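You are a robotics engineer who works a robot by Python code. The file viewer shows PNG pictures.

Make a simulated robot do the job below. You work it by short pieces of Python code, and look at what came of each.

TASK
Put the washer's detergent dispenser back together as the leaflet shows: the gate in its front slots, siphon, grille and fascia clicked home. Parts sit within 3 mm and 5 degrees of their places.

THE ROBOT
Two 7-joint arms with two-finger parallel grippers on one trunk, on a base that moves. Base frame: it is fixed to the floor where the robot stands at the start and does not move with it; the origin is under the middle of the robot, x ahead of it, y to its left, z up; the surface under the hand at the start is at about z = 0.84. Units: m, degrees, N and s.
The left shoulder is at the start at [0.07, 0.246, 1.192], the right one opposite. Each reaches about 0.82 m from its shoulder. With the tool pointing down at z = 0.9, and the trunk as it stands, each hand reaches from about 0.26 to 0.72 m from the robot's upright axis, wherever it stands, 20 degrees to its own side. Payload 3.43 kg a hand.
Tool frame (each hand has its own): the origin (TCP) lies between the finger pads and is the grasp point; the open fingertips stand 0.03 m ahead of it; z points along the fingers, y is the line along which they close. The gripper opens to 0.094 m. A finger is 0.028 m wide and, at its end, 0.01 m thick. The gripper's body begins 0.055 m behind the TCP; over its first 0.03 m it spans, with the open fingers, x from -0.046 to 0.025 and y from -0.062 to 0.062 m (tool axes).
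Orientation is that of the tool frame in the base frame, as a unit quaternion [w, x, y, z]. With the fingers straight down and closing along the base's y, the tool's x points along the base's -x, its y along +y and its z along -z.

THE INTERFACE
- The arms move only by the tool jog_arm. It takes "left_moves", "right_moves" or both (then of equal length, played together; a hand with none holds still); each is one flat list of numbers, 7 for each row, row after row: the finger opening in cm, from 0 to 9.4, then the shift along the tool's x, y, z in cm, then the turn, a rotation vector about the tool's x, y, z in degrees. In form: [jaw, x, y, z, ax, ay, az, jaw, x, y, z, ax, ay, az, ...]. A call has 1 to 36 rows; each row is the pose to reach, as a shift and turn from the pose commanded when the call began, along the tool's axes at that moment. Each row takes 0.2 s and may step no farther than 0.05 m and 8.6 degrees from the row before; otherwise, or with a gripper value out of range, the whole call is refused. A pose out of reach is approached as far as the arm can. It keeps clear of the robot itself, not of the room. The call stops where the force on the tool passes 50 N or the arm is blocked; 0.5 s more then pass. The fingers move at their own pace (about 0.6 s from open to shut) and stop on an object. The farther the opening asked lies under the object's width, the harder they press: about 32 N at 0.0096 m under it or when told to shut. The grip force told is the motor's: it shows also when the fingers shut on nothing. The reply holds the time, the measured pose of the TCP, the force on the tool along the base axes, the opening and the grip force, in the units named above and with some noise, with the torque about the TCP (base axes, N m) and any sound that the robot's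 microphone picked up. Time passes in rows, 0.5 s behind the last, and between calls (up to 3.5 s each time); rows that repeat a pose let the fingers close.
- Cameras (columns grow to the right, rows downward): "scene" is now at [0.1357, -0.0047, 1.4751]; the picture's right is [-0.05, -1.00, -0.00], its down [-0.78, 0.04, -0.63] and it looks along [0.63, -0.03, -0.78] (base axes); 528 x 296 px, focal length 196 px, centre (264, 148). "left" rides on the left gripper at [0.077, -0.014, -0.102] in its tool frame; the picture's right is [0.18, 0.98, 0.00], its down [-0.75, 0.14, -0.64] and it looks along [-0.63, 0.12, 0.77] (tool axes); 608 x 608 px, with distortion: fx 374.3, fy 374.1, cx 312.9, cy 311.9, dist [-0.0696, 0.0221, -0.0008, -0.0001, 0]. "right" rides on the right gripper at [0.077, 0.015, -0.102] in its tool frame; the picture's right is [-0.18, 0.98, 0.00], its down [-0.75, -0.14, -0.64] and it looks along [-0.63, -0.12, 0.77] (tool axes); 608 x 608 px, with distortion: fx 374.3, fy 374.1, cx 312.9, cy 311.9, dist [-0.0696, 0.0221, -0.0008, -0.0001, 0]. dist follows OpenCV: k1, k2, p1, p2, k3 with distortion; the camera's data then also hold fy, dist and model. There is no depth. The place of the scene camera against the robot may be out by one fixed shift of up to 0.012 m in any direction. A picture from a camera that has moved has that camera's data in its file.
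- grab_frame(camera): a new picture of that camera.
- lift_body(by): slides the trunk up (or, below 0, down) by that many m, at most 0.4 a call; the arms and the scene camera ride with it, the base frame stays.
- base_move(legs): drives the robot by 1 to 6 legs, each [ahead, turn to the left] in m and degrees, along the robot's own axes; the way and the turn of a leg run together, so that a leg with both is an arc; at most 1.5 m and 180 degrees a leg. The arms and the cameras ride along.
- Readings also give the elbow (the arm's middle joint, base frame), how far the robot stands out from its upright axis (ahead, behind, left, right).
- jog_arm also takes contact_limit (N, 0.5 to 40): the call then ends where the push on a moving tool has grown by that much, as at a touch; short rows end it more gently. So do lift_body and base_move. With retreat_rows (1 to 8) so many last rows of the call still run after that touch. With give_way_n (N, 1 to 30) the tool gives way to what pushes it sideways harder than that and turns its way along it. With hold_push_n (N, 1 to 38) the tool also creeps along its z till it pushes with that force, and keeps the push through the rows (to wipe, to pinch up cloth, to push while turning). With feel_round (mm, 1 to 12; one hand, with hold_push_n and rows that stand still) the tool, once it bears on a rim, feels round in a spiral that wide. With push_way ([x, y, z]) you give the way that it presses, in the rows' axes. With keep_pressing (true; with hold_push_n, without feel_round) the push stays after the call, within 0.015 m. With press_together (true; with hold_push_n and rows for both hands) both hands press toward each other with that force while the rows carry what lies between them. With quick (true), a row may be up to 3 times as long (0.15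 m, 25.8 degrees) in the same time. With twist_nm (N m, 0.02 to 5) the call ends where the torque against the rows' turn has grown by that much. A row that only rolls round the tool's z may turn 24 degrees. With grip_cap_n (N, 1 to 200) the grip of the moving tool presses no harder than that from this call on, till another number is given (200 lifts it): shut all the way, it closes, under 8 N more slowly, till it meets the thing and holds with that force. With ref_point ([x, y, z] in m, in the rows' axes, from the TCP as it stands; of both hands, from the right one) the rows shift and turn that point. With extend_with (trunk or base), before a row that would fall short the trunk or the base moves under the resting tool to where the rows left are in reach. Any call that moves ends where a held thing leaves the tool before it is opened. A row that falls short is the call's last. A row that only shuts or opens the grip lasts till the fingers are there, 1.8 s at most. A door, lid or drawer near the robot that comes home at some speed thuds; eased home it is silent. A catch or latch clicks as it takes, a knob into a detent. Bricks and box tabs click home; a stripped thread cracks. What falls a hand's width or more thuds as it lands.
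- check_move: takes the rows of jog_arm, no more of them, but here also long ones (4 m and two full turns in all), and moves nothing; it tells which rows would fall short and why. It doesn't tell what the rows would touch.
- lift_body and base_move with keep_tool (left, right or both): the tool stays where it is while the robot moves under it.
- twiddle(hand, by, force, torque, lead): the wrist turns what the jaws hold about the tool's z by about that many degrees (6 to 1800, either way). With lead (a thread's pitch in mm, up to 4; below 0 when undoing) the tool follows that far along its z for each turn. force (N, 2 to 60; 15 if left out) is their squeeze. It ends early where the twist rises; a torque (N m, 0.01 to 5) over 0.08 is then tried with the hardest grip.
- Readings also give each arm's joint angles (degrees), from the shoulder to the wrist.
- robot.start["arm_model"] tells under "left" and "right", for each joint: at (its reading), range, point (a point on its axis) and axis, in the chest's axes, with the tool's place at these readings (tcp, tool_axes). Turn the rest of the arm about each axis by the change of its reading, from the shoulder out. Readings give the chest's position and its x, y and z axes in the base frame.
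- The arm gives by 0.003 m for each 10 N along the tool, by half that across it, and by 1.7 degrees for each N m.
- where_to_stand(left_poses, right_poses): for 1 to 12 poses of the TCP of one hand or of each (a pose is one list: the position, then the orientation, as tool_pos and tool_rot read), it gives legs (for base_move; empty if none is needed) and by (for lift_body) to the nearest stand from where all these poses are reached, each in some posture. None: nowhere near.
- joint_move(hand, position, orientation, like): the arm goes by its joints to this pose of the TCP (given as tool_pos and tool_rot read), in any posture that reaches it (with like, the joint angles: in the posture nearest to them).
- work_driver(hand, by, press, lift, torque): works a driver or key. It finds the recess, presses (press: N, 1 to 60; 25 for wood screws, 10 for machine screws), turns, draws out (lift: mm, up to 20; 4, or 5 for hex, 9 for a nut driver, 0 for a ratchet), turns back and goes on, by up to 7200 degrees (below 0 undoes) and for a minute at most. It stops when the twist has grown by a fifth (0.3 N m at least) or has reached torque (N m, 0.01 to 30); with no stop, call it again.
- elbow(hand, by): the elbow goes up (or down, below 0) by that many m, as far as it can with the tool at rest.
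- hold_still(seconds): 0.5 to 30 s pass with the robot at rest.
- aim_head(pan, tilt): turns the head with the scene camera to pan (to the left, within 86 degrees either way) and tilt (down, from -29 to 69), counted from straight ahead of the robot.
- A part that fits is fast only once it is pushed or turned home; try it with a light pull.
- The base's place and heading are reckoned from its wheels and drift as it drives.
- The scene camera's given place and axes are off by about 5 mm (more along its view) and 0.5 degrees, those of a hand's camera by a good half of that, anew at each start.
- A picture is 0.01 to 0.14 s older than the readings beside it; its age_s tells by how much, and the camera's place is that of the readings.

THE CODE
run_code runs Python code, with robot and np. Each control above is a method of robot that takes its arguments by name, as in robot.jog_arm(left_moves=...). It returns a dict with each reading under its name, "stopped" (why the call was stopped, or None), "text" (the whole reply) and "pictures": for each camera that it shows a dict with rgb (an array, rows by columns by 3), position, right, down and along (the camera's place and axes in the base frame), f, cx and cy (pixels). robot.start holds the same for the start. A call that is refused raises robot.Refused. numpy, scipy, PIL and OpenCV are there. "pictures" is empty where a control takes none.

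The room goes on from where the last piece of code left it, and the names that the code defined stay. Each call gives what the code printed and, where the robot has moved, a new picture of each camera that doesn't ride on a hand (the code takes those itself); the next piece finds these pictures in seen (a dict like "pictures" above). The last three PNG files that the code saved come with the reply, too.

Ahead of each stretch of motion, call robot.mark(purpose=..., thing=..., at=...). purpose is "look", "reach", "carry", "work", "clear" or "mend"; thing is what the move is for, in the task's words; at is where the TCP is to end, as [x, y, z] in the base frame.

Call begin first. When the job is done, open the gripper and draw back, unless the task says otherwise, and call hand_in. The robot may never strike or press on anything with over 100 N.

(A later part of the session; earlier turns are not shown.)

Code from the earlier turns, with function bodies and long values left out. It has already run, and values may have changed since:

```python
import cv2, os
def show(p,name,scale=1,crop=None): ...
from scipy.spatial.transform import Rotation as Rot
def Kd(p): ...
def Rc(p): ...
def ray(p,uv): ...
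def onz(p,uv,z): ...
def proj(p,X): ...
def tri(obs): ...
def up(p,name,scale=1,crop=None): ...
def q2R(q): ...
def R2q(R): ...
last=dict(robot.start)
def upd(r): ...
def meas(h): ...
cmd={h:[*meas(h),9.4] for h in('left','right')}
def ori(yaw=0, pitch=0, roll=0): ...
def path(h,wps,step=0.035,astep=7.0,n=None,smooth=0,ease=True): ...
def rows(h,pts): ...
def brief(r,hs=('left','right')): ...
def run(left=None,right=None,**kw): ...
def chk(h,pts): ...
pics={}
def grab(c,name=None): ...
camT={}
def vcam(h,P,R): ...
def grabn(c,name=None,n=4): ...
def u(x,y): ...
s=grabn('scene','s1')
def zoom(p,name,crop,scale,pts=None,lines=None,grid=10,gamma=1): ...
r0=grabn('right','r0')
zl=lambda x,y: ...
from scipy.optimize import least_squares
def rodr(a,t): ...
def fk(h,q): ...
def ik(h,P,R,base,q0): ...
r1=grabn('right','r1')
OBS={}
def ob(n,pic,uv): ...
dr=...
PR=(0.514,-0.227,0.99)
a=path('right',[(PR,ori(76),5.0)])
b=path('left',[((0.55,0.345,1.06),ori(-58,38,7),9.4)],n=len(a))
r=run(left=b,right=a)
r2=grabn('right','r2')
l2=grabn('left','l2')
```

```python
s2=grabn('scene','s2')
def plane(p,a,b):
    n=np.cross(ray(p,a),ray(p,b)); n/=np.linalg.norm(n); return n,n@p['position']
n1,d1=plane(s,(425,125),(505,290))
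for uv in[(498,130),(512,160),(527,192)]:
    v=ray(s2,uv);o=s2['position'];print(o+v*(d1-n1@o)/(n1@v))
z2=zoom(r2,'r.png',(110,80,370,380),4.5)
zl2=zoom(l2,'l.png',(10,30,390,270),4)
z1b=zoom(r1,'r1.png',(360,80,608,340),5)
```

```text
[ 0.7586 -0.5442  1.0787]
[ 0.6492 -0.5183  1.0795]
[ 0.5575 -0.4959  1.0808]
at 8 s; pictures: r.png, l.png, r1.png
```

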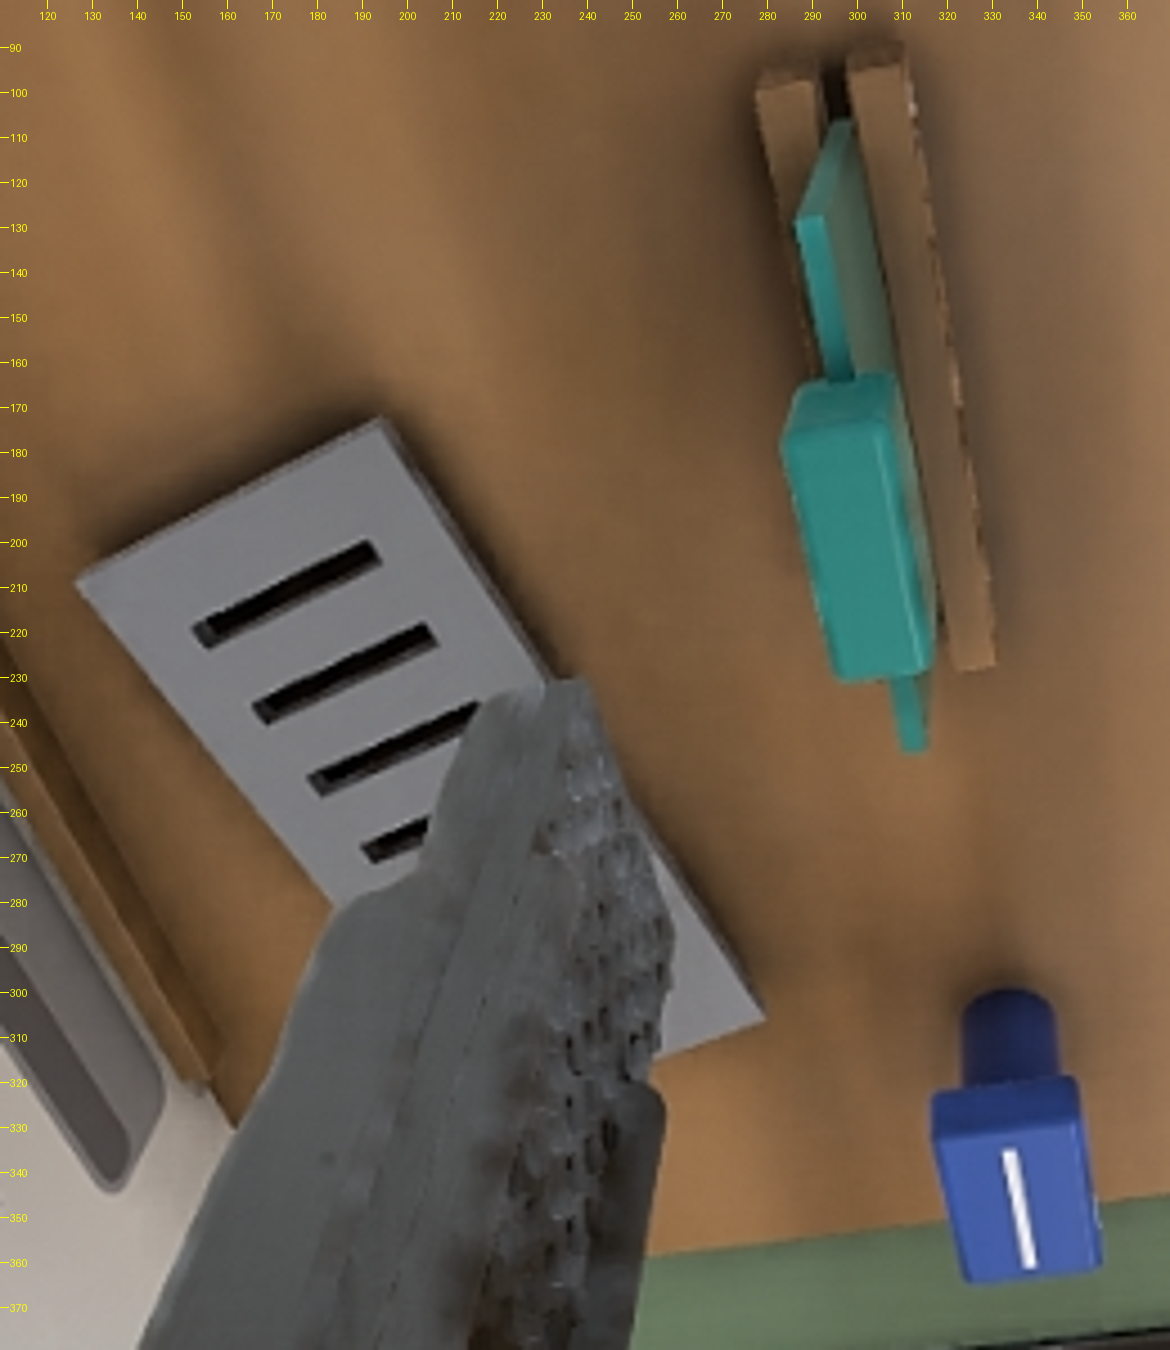

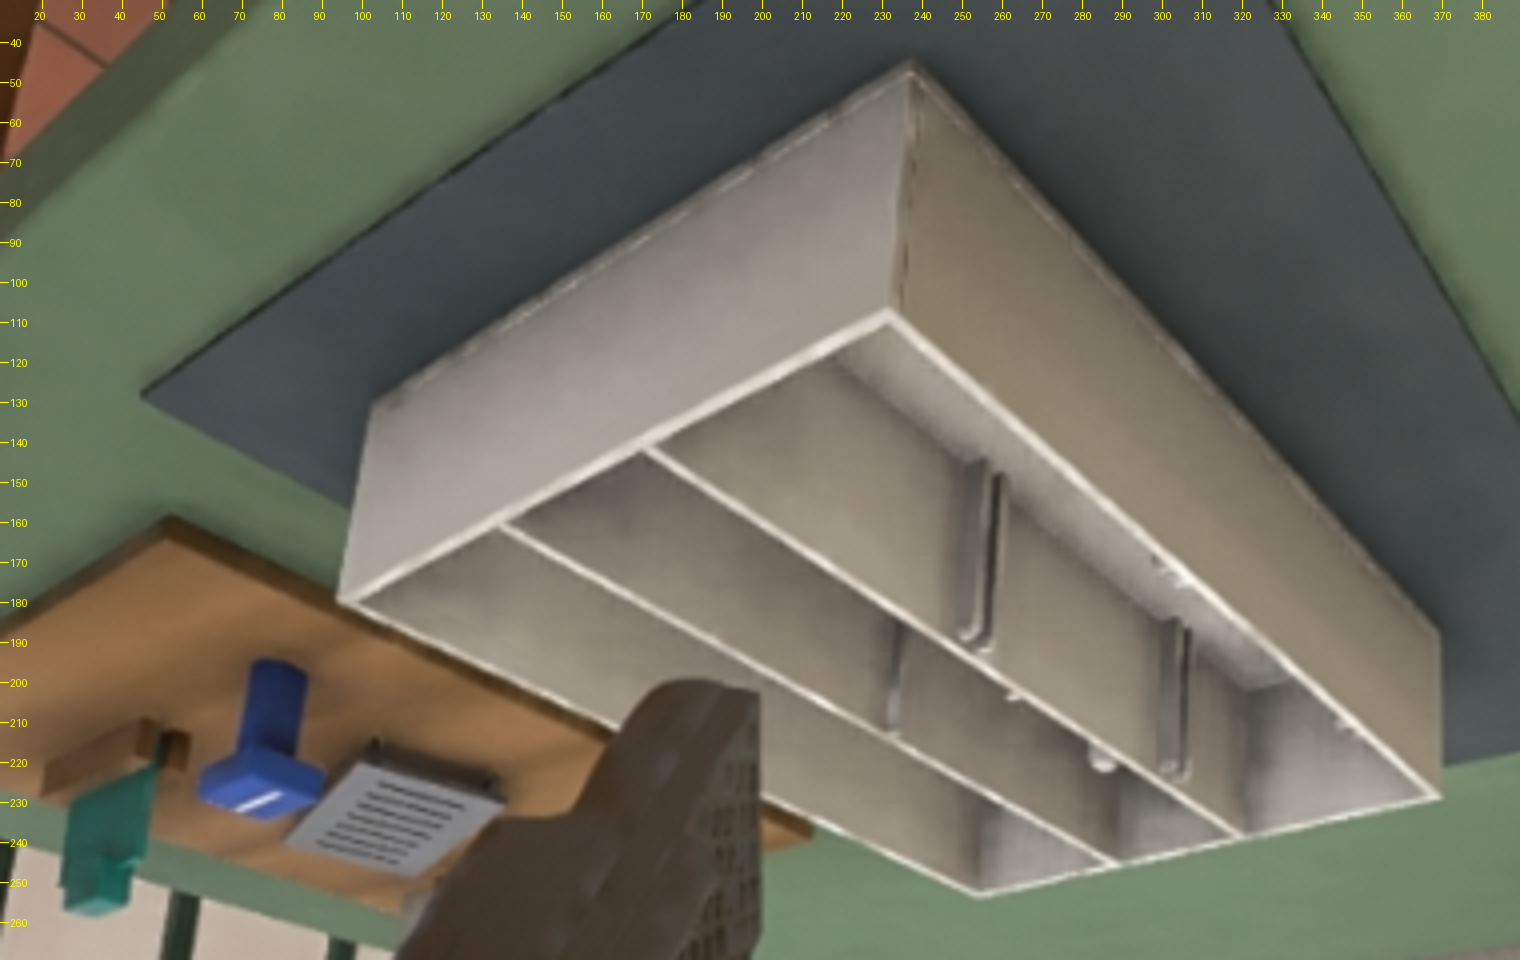

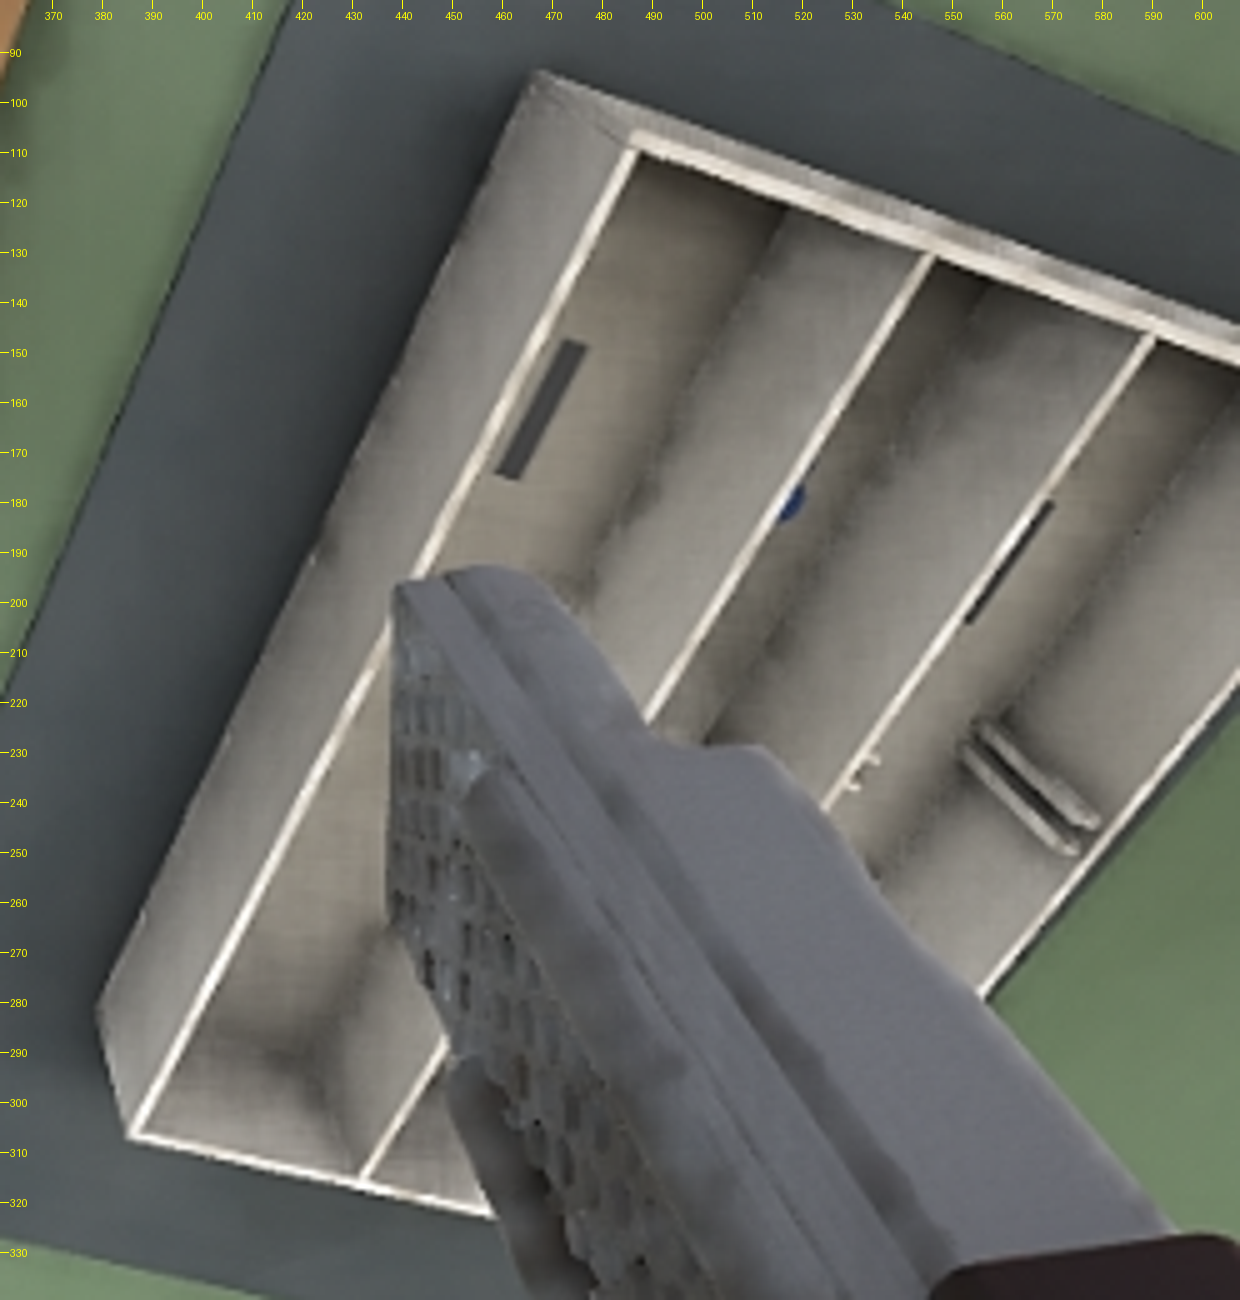

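```python
za=zoom(s,'a.png',(300,70,528,296),5); zb=zoom(s2,'b.png',(360,100,528,296),6); zc=zoom(r0,'c.png',(0,0,240,450),3)
```

```text
at 8 s; pictures: a.png, b.png, c.png
```

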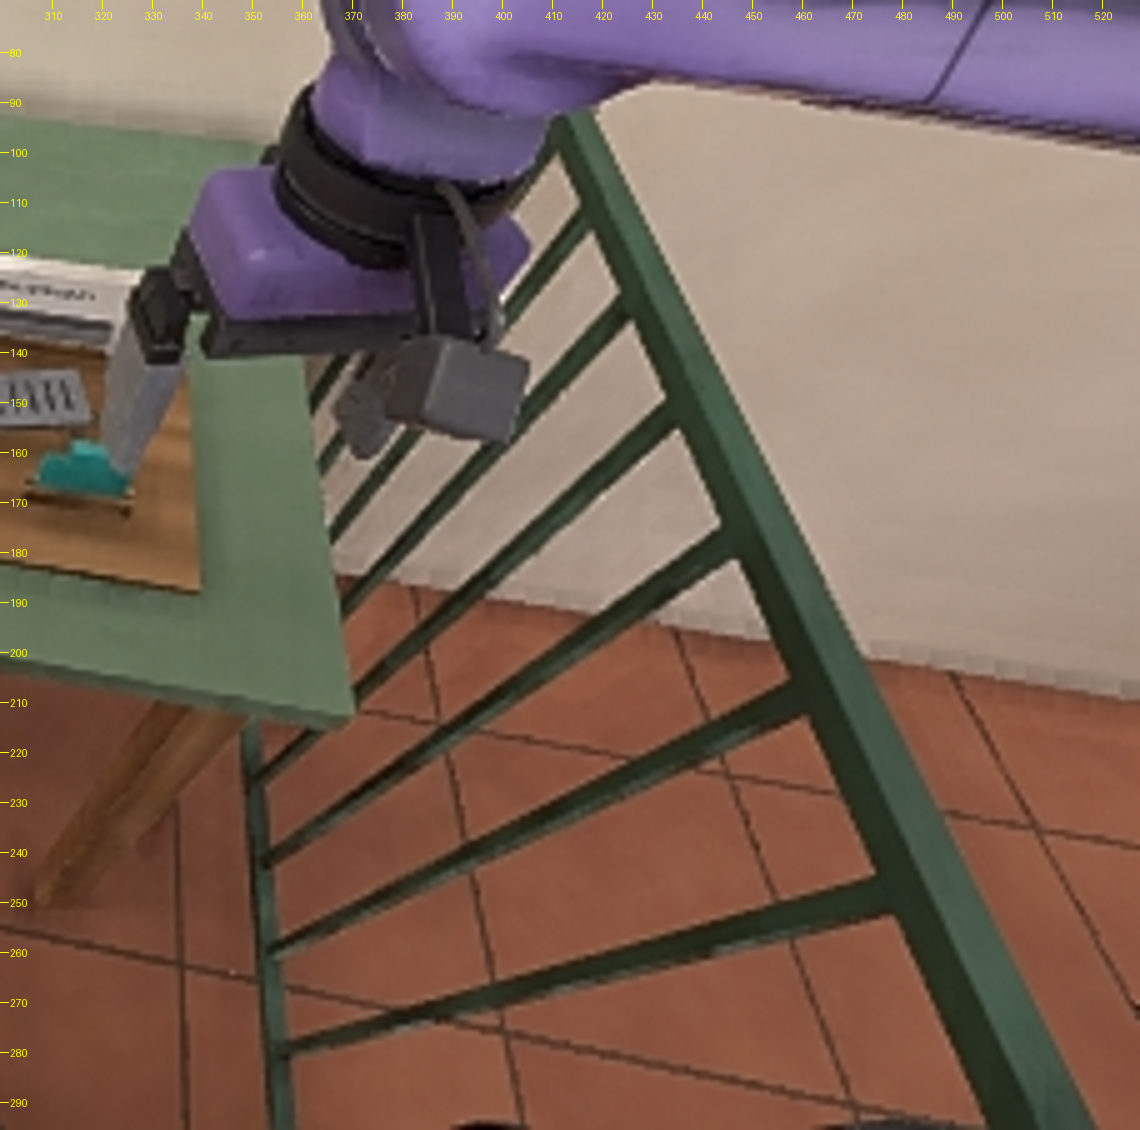

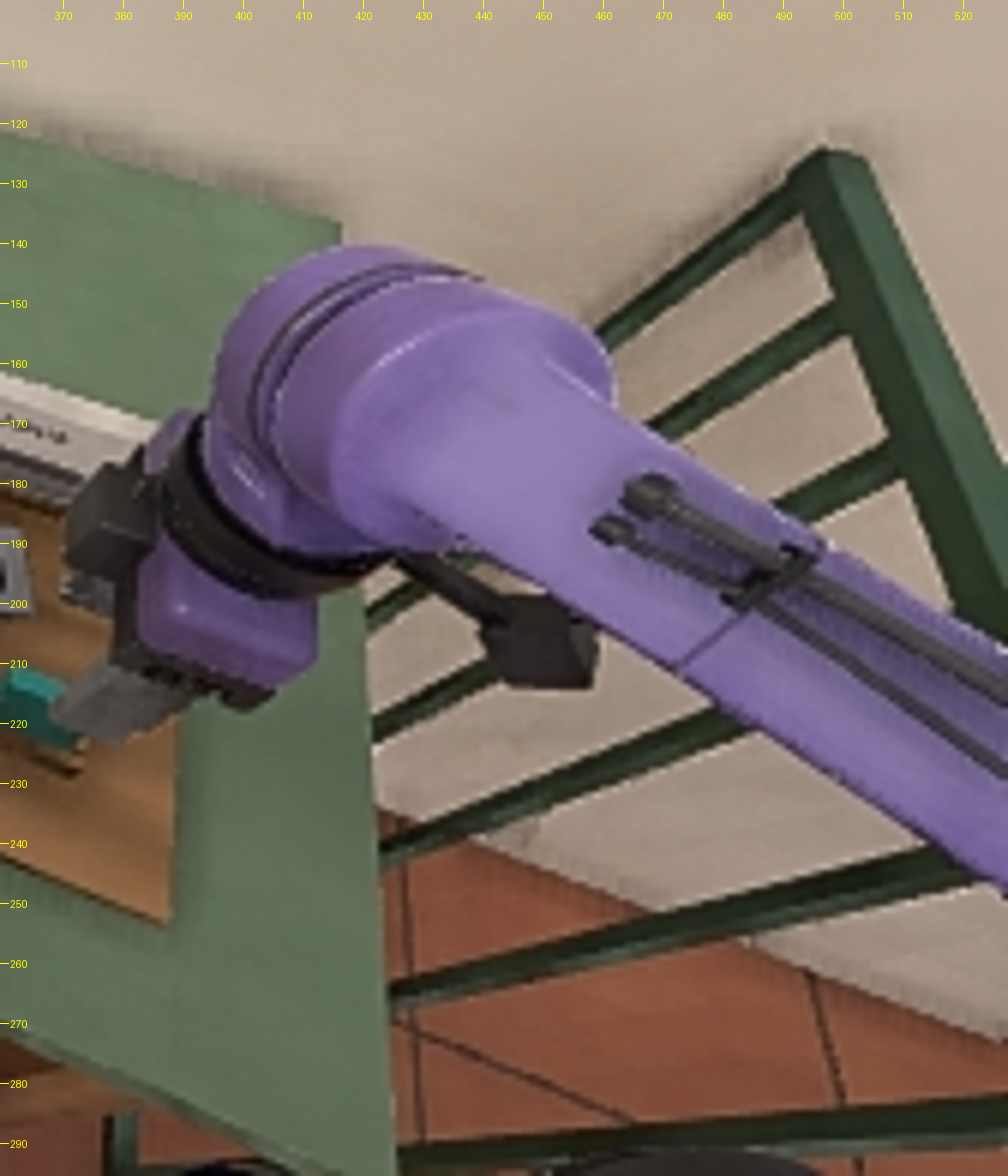

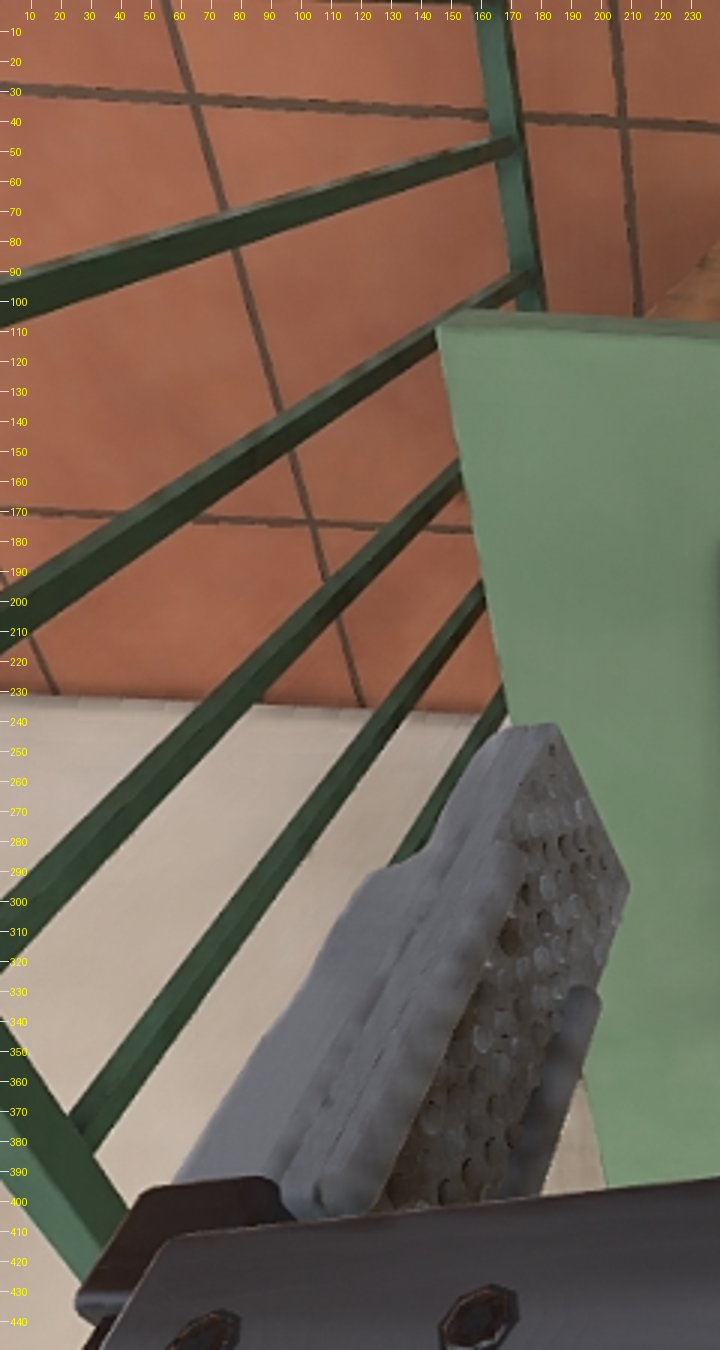

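```python
n1,d1=plane(s,za(598,108),za(1096,1125))
for uv in[zc(2,1118),zc(84,1275)]:
    v=ray(r0,uv);o=r0['position'];print('top outer',o+v*(d1-n1@o)/(n1@v))
for uv in[zb(868,160),zb(1004,462)]:
    v=ray(s2,uv);o=s2['position'];print('top outer s',o+v*(d1-n1@o)/(n1@v))
print(tri([(s,za(586,215)),(s2,zb(843,318))]),tri([(s,za(626,305)),(s2,zb(896,457))]))
print(tri([(s,za(673,414)),(r0,zc(81,1135))]))
print(tri([(s,za(277,1050)),(r0,zc(510,147))]))
for n,a in [('gtabNR',(893,424)),('gtabFR',(778,437)),('gtabFL',(836,687)),('gtabNL',(934,674)),('gplFR',(796,219)),('gplFL',(901,753)),('sipR',(1009,1150)),('sipL',(1030,1268)),('grNR',(380,425)),('grNL',(766,1019)),('grFR',(74,584))]:
    ob(n,'r2',z2(*a)); print(n,tri([(pics[k],v) for k,v in OBS[n].items() if k!='r0']))
for n,a,b in [('dFR',(336,601),(632,129)),('dFRb',(372,403),(537,68)),('dBR',(980,898),(127,1139)),('dF1',(494,521),(938,246)),('dF2',(643,445),(1158,327)),('dB1',(1117,865),(360,1183)),('slotR',(975,643),(864,774))]:
    ob(n,'l2',zl2(*a));ob(n,'r1',z1b(*b));print(n,tri([(pics[k],v) for k,v in OBS[n].items()]))
for n,a in [('sipR',(240,810)),('sipL',(279,792)),('grNR',(286,843)),('grNL',(358,761)),('grFL',(507,799)),('grFR',(414,877)),('boardFL',(814,839))]:
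    ob(n,'l2',zl2(*a)); print(n,tri([(pics[k],v) for k,v in OBS[n].items() if k!='r0']))
```

```text
top outer [ 0.6041 -0.7024  0.9264]
top outer [ 0.6447 -0.6436  0.9925]
top outer s [ 0.9248 -0.7465  0.9641]
top outer s [ 0.6992 -0.6879  0.9638]
(array([ 1.0752, -1.0629,  0.6437]), [array([ 2.1, -3.9]), array([-4. ,  4.1])]) (array([ 0.9598, -1.0796,  0.5987]), [array([ 2.3, -4.4]), array([-4.5,  4.8])])
(array([ 0.3276, -0.2744,  1.2205]), [array([-15.5,  -5.2]), array([-135.9,  -25.2])])
(array([ 0.297 , -0.8822, -0.808 ]), [array([-2. , -1.7]), array([-4.3, -3.1])])
gtabNR (array([ 0.5078, -0.2418,  0.9155]), [array([0.2, 1.8]), array([ 2.4, -1. ])])
gtabFR (array([ 0.5192, -0.245 ,  0.9137]), [array([0.1, 2.6]), array([ 3.7, -1.4])])
gtabFL (array([ 0.5266, -0.2163,  0.9149]), [array([-0. ,  2.2]), array([ 2.9, -1.1])])
gtabNL (array([ 0.5155, -0.2132,  0.9151]), [array([0.1, 2.2]), array([ 2.8, -1.1])])
gplFR (array([ 0.5099, -0.2615,  0.9009]), [array([0.2, 2.2]), array([ 3. , -1.3])])
gplFL (array([ 0.5268, -0.1977,  0.9005]), [array([-0. ,  2.3]), array([ 2.8, -1.1])])
sipR (array([ 0.5418, -0.1252,  0.899 ]), [array([-0.2,  1.8]), array([ 2. , -0.7])])
sipL (array([ 0.5492, -0.0977,  0.8981]), [array([-0.3,  1.8]), array([ 1.8, -0.7])])
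grNR (array([ 0.5791, -0.2547,  0.864 ]), [array([-0.3,  1.8]), array([ 2.8, -0.7])])
grNL (array([ 0.5794, -0.14  ,  0.8633]), [array([-0.4,  2.1]), array([ 2.4, -0.8])])
grFR (array([ 0.6324, -0.2549,  0.8657]), [array([-0.6,  1.6]), array([ 3. , -0.5])])
dFR (array([0.5312, 0.053 , 0.8981]), [array([-4.3, -2.1]), array([-0.6,  4.9])])
dFRb (array([0.5308, 0.0536, 0.8431]), [array([-4.6, -2.5]), array([-0.6,  4.9])])
dBR (array([ 0.7662, -0.0018,  0.8971]), [array([-0.7, -0.9]), array([0.3, 1.3])])
dF1 (array([0.5468, 0.1171, 0.8993]), [array([-4.1, -2.5]), array([-0.6,  4.3])])
dF2 (array([0.5584, 0.1666, 0.8999]), [array([-4.2, -3. ]), array([-0.6,  4.1])])
dB1 (array([0.778 , 0.0617, 0.8978]), [array([-0.6, -0.8]), array([0.3, 1.1])])
slotR (array([0.6548, 0.1481, 0.8979]), [array([-1.3, -1.3]), array([0.2, 1.7])])
sipR (array([ 0.5453, -0.1234,  0.8952]), [array([2. , 5.2]), array([-1.9, -1.2]), array([-4.4, -1. ])])
sipL (array([ 0.5521, -0.096 ,  0.8953]), [array([1.4, 4.4]), array([-1., -1.]), array([-3.5, -0.9])])
grNR (array([ 0.5843, -0.2549,  0.8575]), [array([2.4, 5.1]), array([-1.6, -1.1]), array([-3.6, -1.2])])
grNL (array([ 0.5828, -0.1386,  0.8598]), [array([1.3, 4.5]), array([-0.3, -1. ]), array([-3.1, -1.1])])
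grFL (array([ 0.6382, -0.1401,  0.8565]), [array([0.3, 2.5]), array([-1.6, -1. ])])
grFR (array([ 0.6381, -0.2552,  0.8586]), [array([1.9, 3.9]), array([ 0.4, -2.1]), array([-2. , -0.6])])
boardFL (array([ 0.7559, -0.1128,  0.845 ]), [array([0.4, 2. ]), array([-1.2, -1.1])])
at 8 s; pictures: none, as the robot has not moved
```

```python
za=zoom(r1,'a.png',(140,180,500,350),4); zb=zoom(r2,'b.png',(140,180,500,350),4); zc=zoom(l2,'c.png',(140,180,500,350),4)
```

```text
at 8 s; pictures: a.png, b.png, c.png
```

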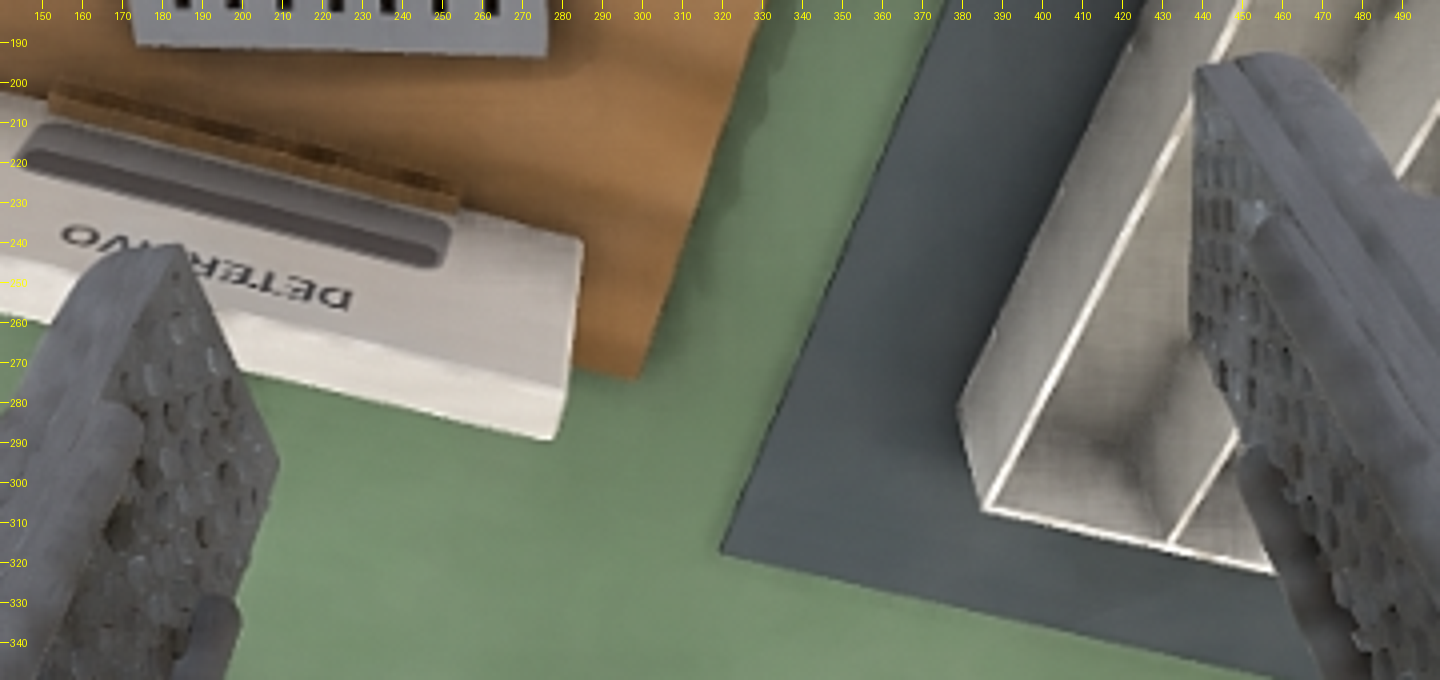

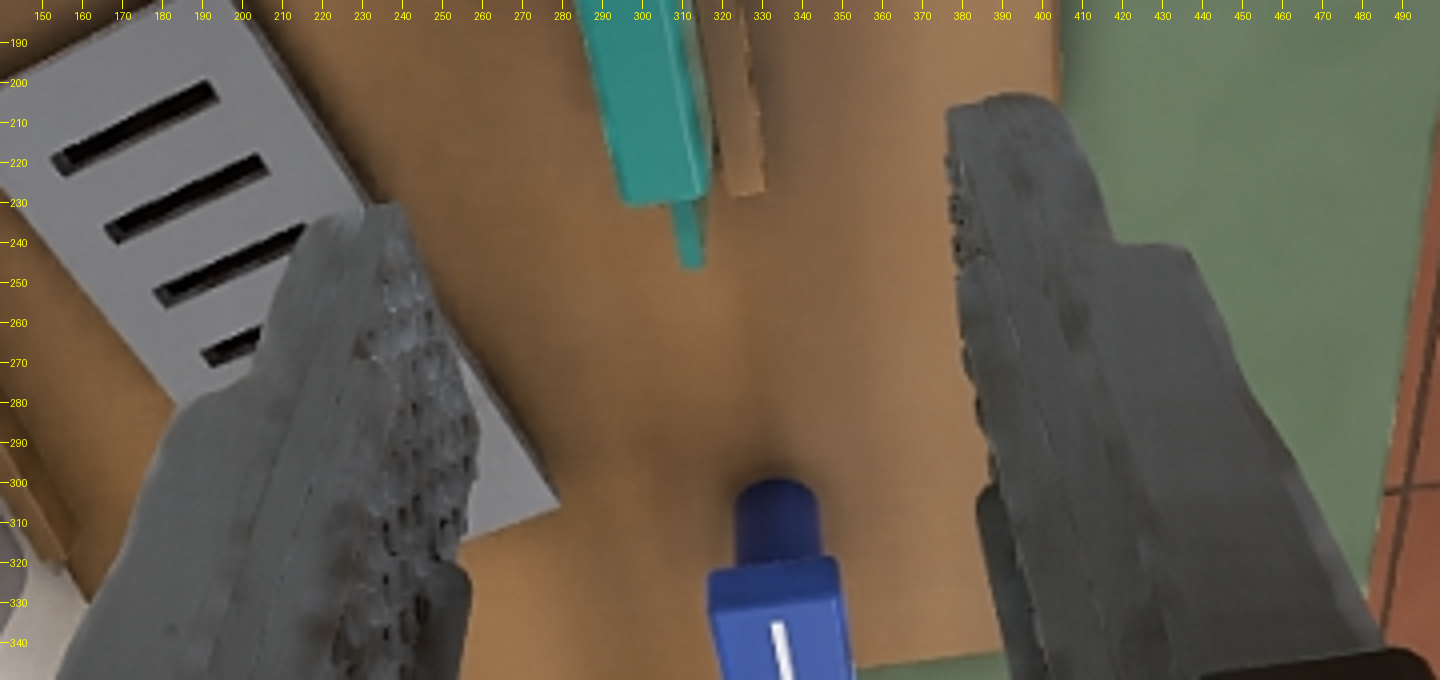

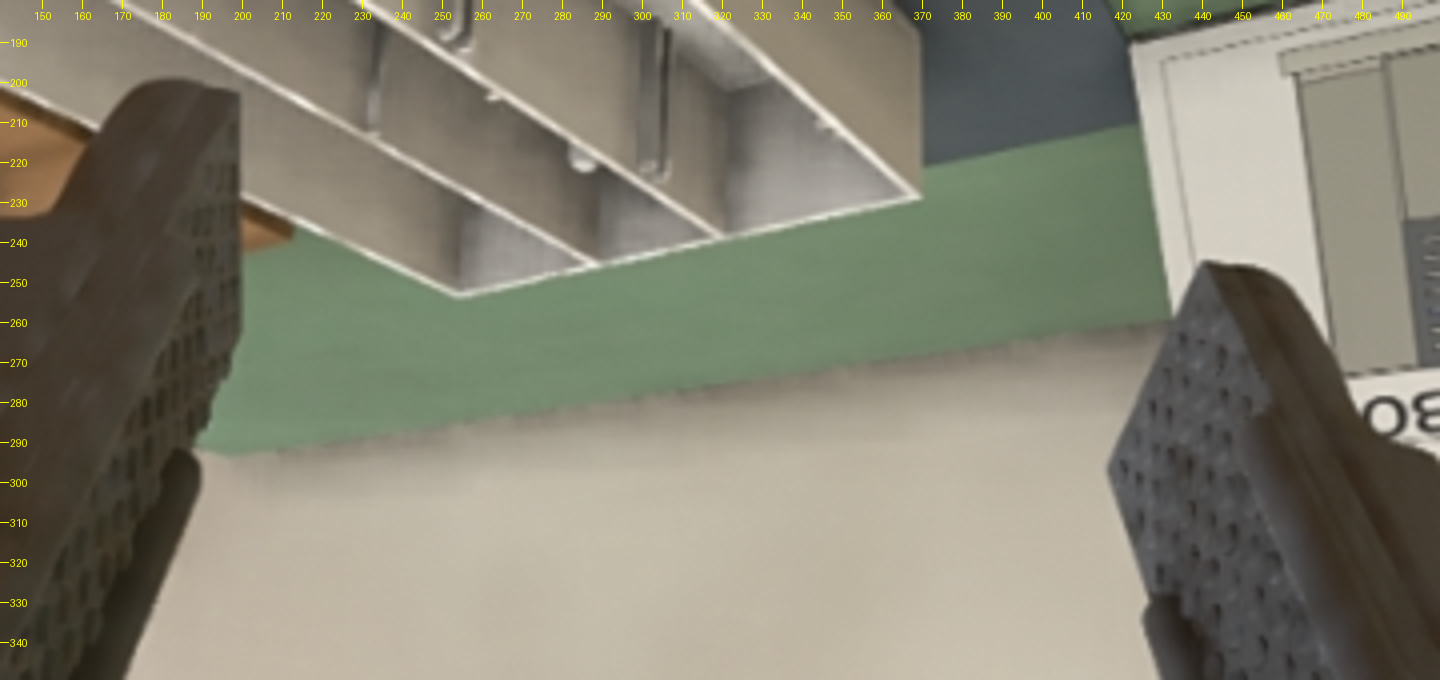

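```python
for h,p in(('left',l2),('right',r2)):
    P,R=meas(h); print(h,R.inv().apply(p['position']-P), cmd[h][1].inv().apply(p['position']-cmd[h][0]),R.inv().as_matrix()@Rc(p))
FING=[('right',0.0941,1,-1,za(180,244)),('right',0.0941,-1,-1,za(280,463)),('right',0.0941,1,1,za(1194,67)),('right',0.0941,-1,1,za(1188,333)),
('right',0.0495,1,-1,zb(401,201)),('right',0.0495,-1,-1,zb(481,432)),('right',0.0495,1,1,zb(945,108)),
('left',0.094,1,-1,zc(240,92)),('left',0.094,-1,-1,zc(241,335)),('left',0.094,1,1,zc(1203,259)),('left',0.094,-1,1,zc(1107,468))]
for h,w,sx,sy,uv in FING:
    c=vcam(h,(0,0,0),Rot.identity()); print(h,w,onz(c,uv,0.03))
```

```text
left [ 0.0765 -0.0143 -0.101 ] [ 0.0763 -0.0151 -0.0997] [[ 0.1833 -0.7537 -0.6312]
 [ 0.9831  0.1402  0.118 ]
 [-0.0003 -0.6422  0.7666]]
right [ 0.0776  0.0154 -0.1019] [ 0.0763  0.0149 -0.1027] [[-0.1846 -0.7537 -0.6307]
 [ 0.9828 -0.1418 -0.1183]
 [-0.0003 -0.6417  0.767 ]]
right 0.0941 [ 0.0138 -0.0489  0.03  ]
right 0.0941 [-0.0143 -0.0489  0.03  ]
right 0.0941 [0.0139 0.0505 0.03  ]
right 0.0941 [-0.0156  0.0505  0.03  ]
right 0.0495 [ 0.0141 -0.0256  0.03  ]
right 0.0495 [-0.0144 -0.0256  0.03  ]
right 0.0495 [0.0139 0.0274 0.03  ]
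left 0.094 [ 0.0133 -0.0478  0.03  ]
left 0.094 [-0.0136 -0.0477  0.03  ]
left 0.094 [0.0133 0.0468 0.03  ]
left 0.094 [-0.0136  0.0467  0.03  ]
at 8 s; pictures: none, as the robot has not moved
```

```python
camT['left']=(np.array([0.077,-0.0143,-0.1018]),Rot.from_matrix([[0.1845,-0.754,-0.6305],[0.9828,0.1415,0.1184],[0,-0.6415,0.7671]]).as_matrix())
camT['right']=(np.array([0.077,0.0152,-0.102]),Rot.from_matrix([[-0.1848,-0.754,-0.6305],[0.9828,-0.1418,-0.1185],[0,-0.6415,0.7671]]).as_matrix())
for n,a in dict(dFR=(141,88),dFL=(1006,478),dBL=(629,1213),dFRb=(228,60),dFLb=(981,408),dF1=(464,240),dF2=(699,345),dB2=(413,1139),slotR=(573,752),post=(369,973)).items(): ob(n,'l0',zl(*a))
for n,a in dict(dFL=(890,306),dBL=(1444,798),dFLb=(912,57),dB2=(1243,837),post=(1104,764)).items(): ob(n,'l2',zl2(*a))
PRE={'l0','r0'}
LEVEL=[['grNR','grNL','grFL','grFR'],['dFR','dFL','dBL','dBR','dF1','dF2','dB1','dB2'],['sipR','sipL'],['gplFR','gplFL'],['dFRb','dFLb']]
VERT=[('dFR','dFRb'),('dFL','dFLb')]
def hand_of(k): return 'left' if k[0]=='l' else 'right'
def fproj(p,pos,M,X):
    c=(np.atleast_2d(X)-pos)@M;x=c[:,0]/c[:,2];y=c[:,1]/c[:,2];r2_=x*x+y*y;k1,k2,p1,p2,_=p['dist'];g=1+k1*r2_+k2*r2_**2
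    return np.stack([p['f']*(x*g+2*p1*x*y+p2*(r2_+2*x*x))+p['cx'],p['fy']*(y*g+p1*(r2_+2*y*y)+2*p2*x*y)+p['cy']],1)
def rv(v): return cv2.Rodrigues(np.asarray(v,float))[0]
def corr(p,h,he,e=None,b=None):
    M=Rc(p);T=M@camT[h][1].T
    pos=np.array(p['position'])+T@he[:3]*1e-3;M=T@rv(np.radians(he[3:]))@camT[h][1]
    if e is not None: pos=pos+e[:3]*1e-3;M=rv(np.radians(e[3:]))@M
    if b is not None:
        B=rv([0,0,np.radians(b[2])]);pos=B@pos+[b[0]*1e-3,b[1]*1e-3,0];M=B@M
    return pos,M
HE={'left':np.zeros(6),'right':np.zeros(6)}
def mk(p,pos,M):
    q=dict(p);q['position']=pos;q['right'],q['down'],q['along']=M.T;return q
def cal(p,h): return mk(p,*corr(p,h,HE[h]))
def toolcam(h,p=None):
    c=cal(vcam(h,(0,0,0),Rot.identity()),h)
    if p is not None: c['rgb']=p['rgb']
    return c
def BA(verbose=True,sp=0.5,sa=0.1):
    global X3,CP
    names=[n for n in OBS if len(OBS[n])>=2];ks=sorted({k for n in names for k in OBS[n]})
    X0=np.array([tri([(pics[k],v) for k,v in OBS[n].items()])[0] for n in names])*1000
    idx={k:[i for i,n in enumerate(names) if k in OBS[n]] for k in ks};uvs={k:np.array([OBS[names[i]][k] for i in idx[k]]) for k in ks}
    tc={h:vcam(h,(0,0,0),Rot.identity()) for h in HE}
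    def un(x): return {'left':x[:6],'right':x[6:12]},x[12:15],x[15:18],x[18:18+6*len(ks)].reshape(-1,6),x[18+6*len(ks):].reshape(-1,3)
    def f(x,rep=False):
        he,b,fg,E,X=un(x);o=[]
        for j,k in enumerate(ks):
            pos,M=corr(pics[k],hand_of(k),he[hand_of(k)],E[j],b if k in PRE else None)
            d=fproj(pics[k],pos,M,X[idx[k]]/1000)-uvs[k];o.append(d.ravel()/0.5)
            if rep: print(k,'rms',np.sqrt((d**2).mean()).round(2),'worst',names[idx[k][np.abs(d).max(1).argmax()]],np.abs(d).max().round(1),E[j].round(2))
            o.append(E[j]/[sp,sp,sp,sa,sa,sa])
        cc={h:corr(tc[h],h,he[h]) for h in he}
        for h,w,sx,sy,uv in FING:
            o.append((fproj(tc[h],*cc[h],[sx*(13.5+fg[0])/1e3,sy*(w/2+fg[1]/1e3),0.03+fg[2]/1e3])[0]-uv)/0.7)
        for h in he:o.append(he[h]/[3,3,3,.35,.35,.35])
        o.append(b/[5,5,0.7]);o.append(fg/[1,1,1])
        for L in LEVEL:
            z=np.array([X[names.index(n),2] for n in L if n in names])
            if len(z)>1:o.append((z-z.mean())/0.3)
        for a,c in VERT:o.append((X[names.index(a),:2]-X[names.index(c),:2])/0.3)
        return np.concatenate(o)
    s_=least_squares(f,np.r_[np.zeros(18+6*len(ks)),X0.ravel()],loss='soft_l1',f_scale=2,max_nfev=40)
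    he,b,fg,E,X=un(s_.x);HE.update(he)
    X3={n:X[i]/1000 for i,n in enumerate(names)}
    CP={k:mk(pics[k],*corr(pics[k],hand_of(k),he[hand_of(k)],E[j],b if k in PRE else None)) for j,k in enumerate(ks)}
    if verbose:
        f(s_.x,True);sd=np.sqrt(np.diag(np.linalg.inv(s_.jac.T@s_.jac)));print(he,b,fg,'sd',sd[:12].round(2))
BA()
for n in X3: print(n,X3[n])
```

```text
l0 rms 0.27 worst dF2 0.5 [-0.23  0.21  0.28  0.03 -0.03 -0.04]
l2 rms 0.36 worst grFL 1.2 [-0.08 -0.09  0.09 -0.03  0.05  0.01]
r0 rms 0.2 worst gplFL 0.4 [ 0.24 -0.19 -0.1   0.   -0.03 -0.06]
r1 rms 0.25 worst gtabNR 0.7 [ 0.26  0.41 -0.36  0.03 -0.02  0.  ]
r2 rms 0.19 worst grNL 0.4 [-0.18 -0.32  0.09 -0.03  0.03 -0.  ]
{'left': array([ 1.6829, -1.4204, -0.7592,  0.3009, -0.2839,  0.1166]), 'right': array([-2.8909, -1.0504,  5.3618,  0.1362, -0.2706,  0.05  ])} [ 0.7422  1.7961 -0.4363] [ 0.215   0.6551 -0.2528] sd [0.59 0.46 1.07 0.13 0.13 0.12 0.59 0.41 1.11 0.13 0.13 0.1 ]
gtabNR [ 0.5107 -0.2402  0.9141]
gtabFR [ 0.5222 -0.2434  0.9127]
gtabFL [ 0.5295 -0.215   0.9134]
gtabNL [ 0.5185 -0.2119  0.9134]
gplFR [ 0.5129 -0.2595  0.8999]
gplFL [ 0.5297 -0.1967  0.8997]
sipR [ 0.5448 -0.1249  0.8974]
sipL [ 0.5518 -0.098   0.8973]
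grNR [ 0.5817 -0.2529  0.8628]
grNL [ 0.5817 -0.1398  0.8628]
grFL [ 0.6355 -0.1396  0.8627]
grFR [ 0.6353 -0.2531  0.863 ]
faTNR [ 0.6479 -0.322   0.9351]
faTFR [ 0.6648 -0.3271  0.9345]
faBR [ 0.6492 -0.3223  0.8513]
faBL [ 0.6991 -0.1311  0.852 ]
boardFL [ 0.7524 -0.1138  0.8493]
dFR [0.5315 0.0498 0.8991]
dFRb [0.5313 0.05   0.844 ]
dBR [ 0.7641 -0.005   0.8992]
dF1 [0.5476 0.1123 0.8992]
dF2 [0.5593 0.1613 0.8992]
dB1 [0.7767 0.0577 0.8992]
slotR [0.6555 0.1435 0.8976]
dFL [0.5738 0.2302 0.8991]
dBL [0.8059 0.1751 0.8992]
dFLb [0.5736 0.2302 0.8441]
dB2 [0.7871 0.1083 0.8992]
post [0.7399 0.0923 0.8849]
at 8 s; pictures: none, as the robot has not moved
```

```python
PG=np.array([0.5201,-0.2277,0.918])
robot.mark(purpose='reach',thing='gate',at=list(PG))
a=path('right',[(PG,ori(75.1),3.0)],step=0.02)
a+=[(PG,ori(75.1),2.6),(PG,ori(75.1),0.0)]
r=run(right=a); print(r['right_elbow'])
r3=grabn('right','r3'); z3=zoom(r3,'r.png',(180,100,460,420),4)
```

```text
t 9.6 stopped: None
right [0.5198, -0.2285, 0.9186] ypr [75.1 -0.3  0.2] F [-2.3, -0.2, 2.6] M [0.03, 0.15, 0.01] w 0.0111 g 32.1
left_mean force [0.23, 0.07, -0.1]
right_mean force [-1.2, 0.32, 1.75]
right joints allow a turn about the tool's z of [160.0, -190.0]
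[0.3132, -0.4893, 1.1291]
at 10 s; pictures: scene, r.png
```

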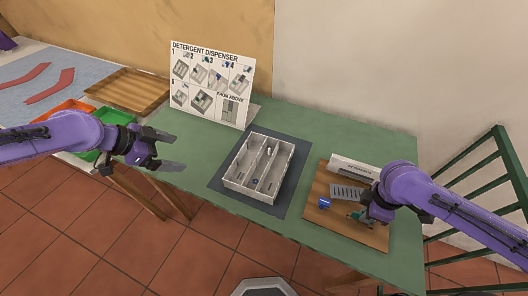

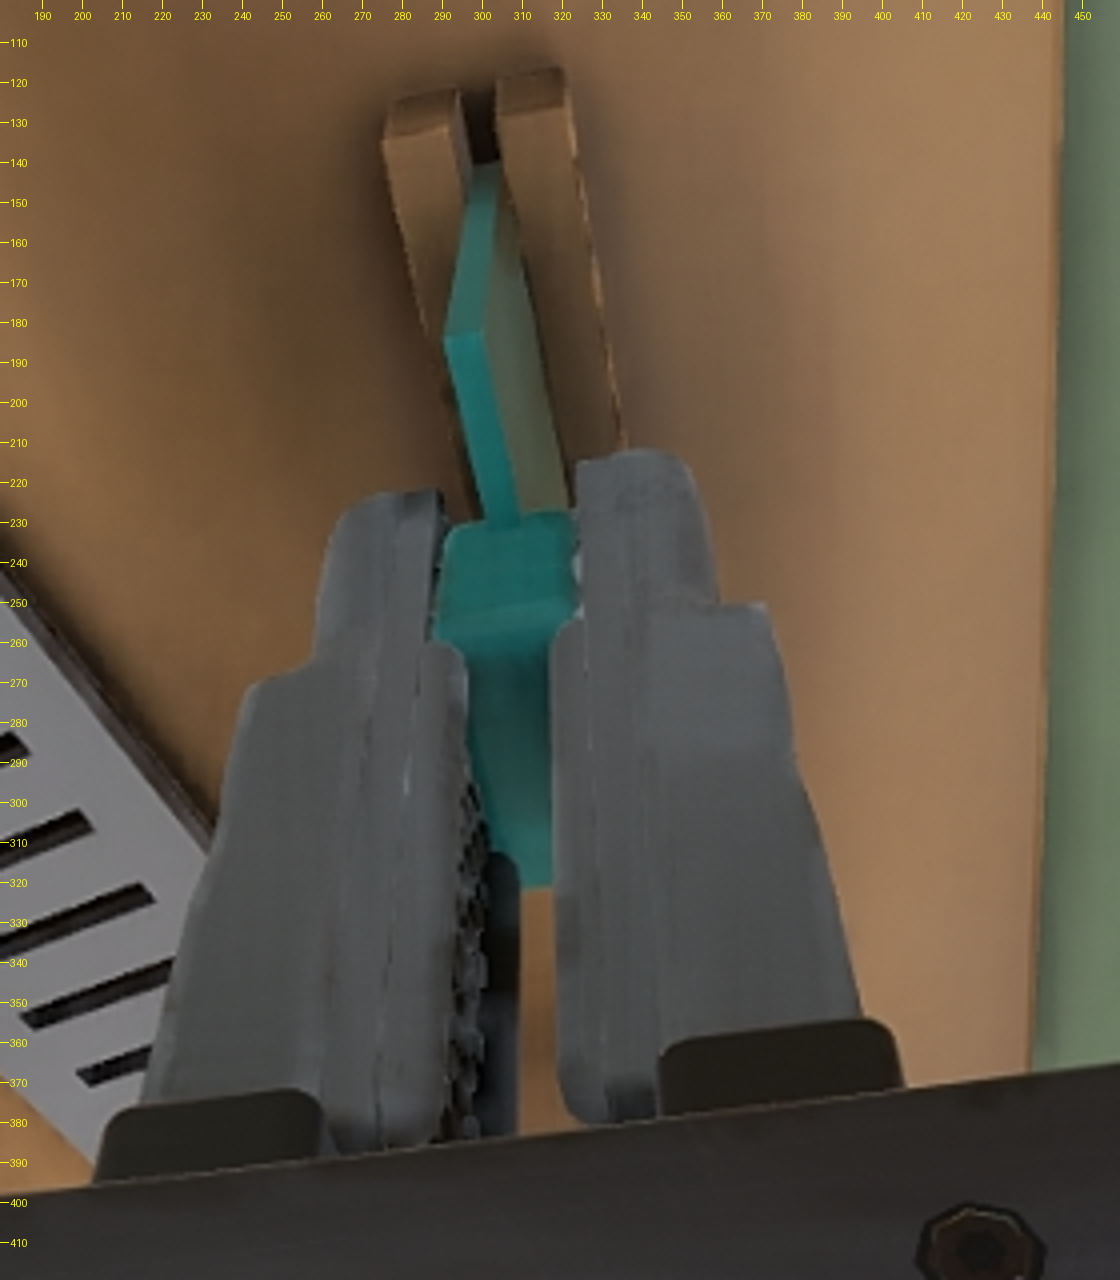

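```python
YD=-13.15;OD=np.array([0.5315,0.0498,0.8991])
def D(u,v,w=0): return OD+Rot.from_euler('z',YD,degrees=True).apply([u/1e3,v/1e3,w/1e3])
def toD(X): return Rot.from_euler('z',-YD,degrees=True).apply(np.array(X)-OD)*1e3
for n in X3:
    if n[0]=='d' or n in('slotR','post'): print(n,toD(X3[n]).round(1))
H=D(99.3,149.5,79)
robot.mark(purpose='carry',thing='gate',at=list(H))
a=path('right',[(PG+[0,0,0.065],ori(75.1),0),(PG+[0.015,0.04,0.088],ori(75.3),0),(H+[-0.01,-0.03,0.025],ori(90+YD),0),(H,ori(90+YD),0)],step=0.028,smooth=1)
r=run(right=a); print(r['right_elbow'],r['right_joint angles'],r['chest position'])
r4=grabn('right','r4'); l4=grabn('left','l4'); z4=zoom(r4,'r.png',(0,0,608,420),2.5); zl4=zoom(l4,'l.png',(180,110,380,290),6)
```

```text
dFR [-0.  0.  0.]
dFRb [ -0.3   0.2 -55.1]
dBR [238.9  -0.4   0.1]
dF1 [ 1.4 64.5  0.1]
dF2 [  1.7 114.9   0.1]
dB1 [236.9  63.5   0.1]
slotR [ 99.4 119.5  -1.5]
dFL [  0.1 185.3  -0. ]
dBL [238.7 184.4   0.1]
dFLb [ -0.  185.2 -55. ]
dB2 [235.6 115.1   0.1]
post [193.3  88.8 -14.2]
t 14.3 stopped: None
right [0.6631, 0.1728, 0.9784] ypr [77.  -0.1  0.1] F [0.1, -0.5, -0.9] M [-0.03, -0.02, -0.01] w 0.0109 g 32.0
right joints allow a turn about the tool's z of [170.0, -210.0]
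[0.5256, -0.1179, 1.2635] [107.8, -1.0, 58.8, 66.1, -35.1, -83.9, 16.6] [0.1389, 0.0147, 1.1907]
at 14 s; pictures: scene, r.png, l.png
```

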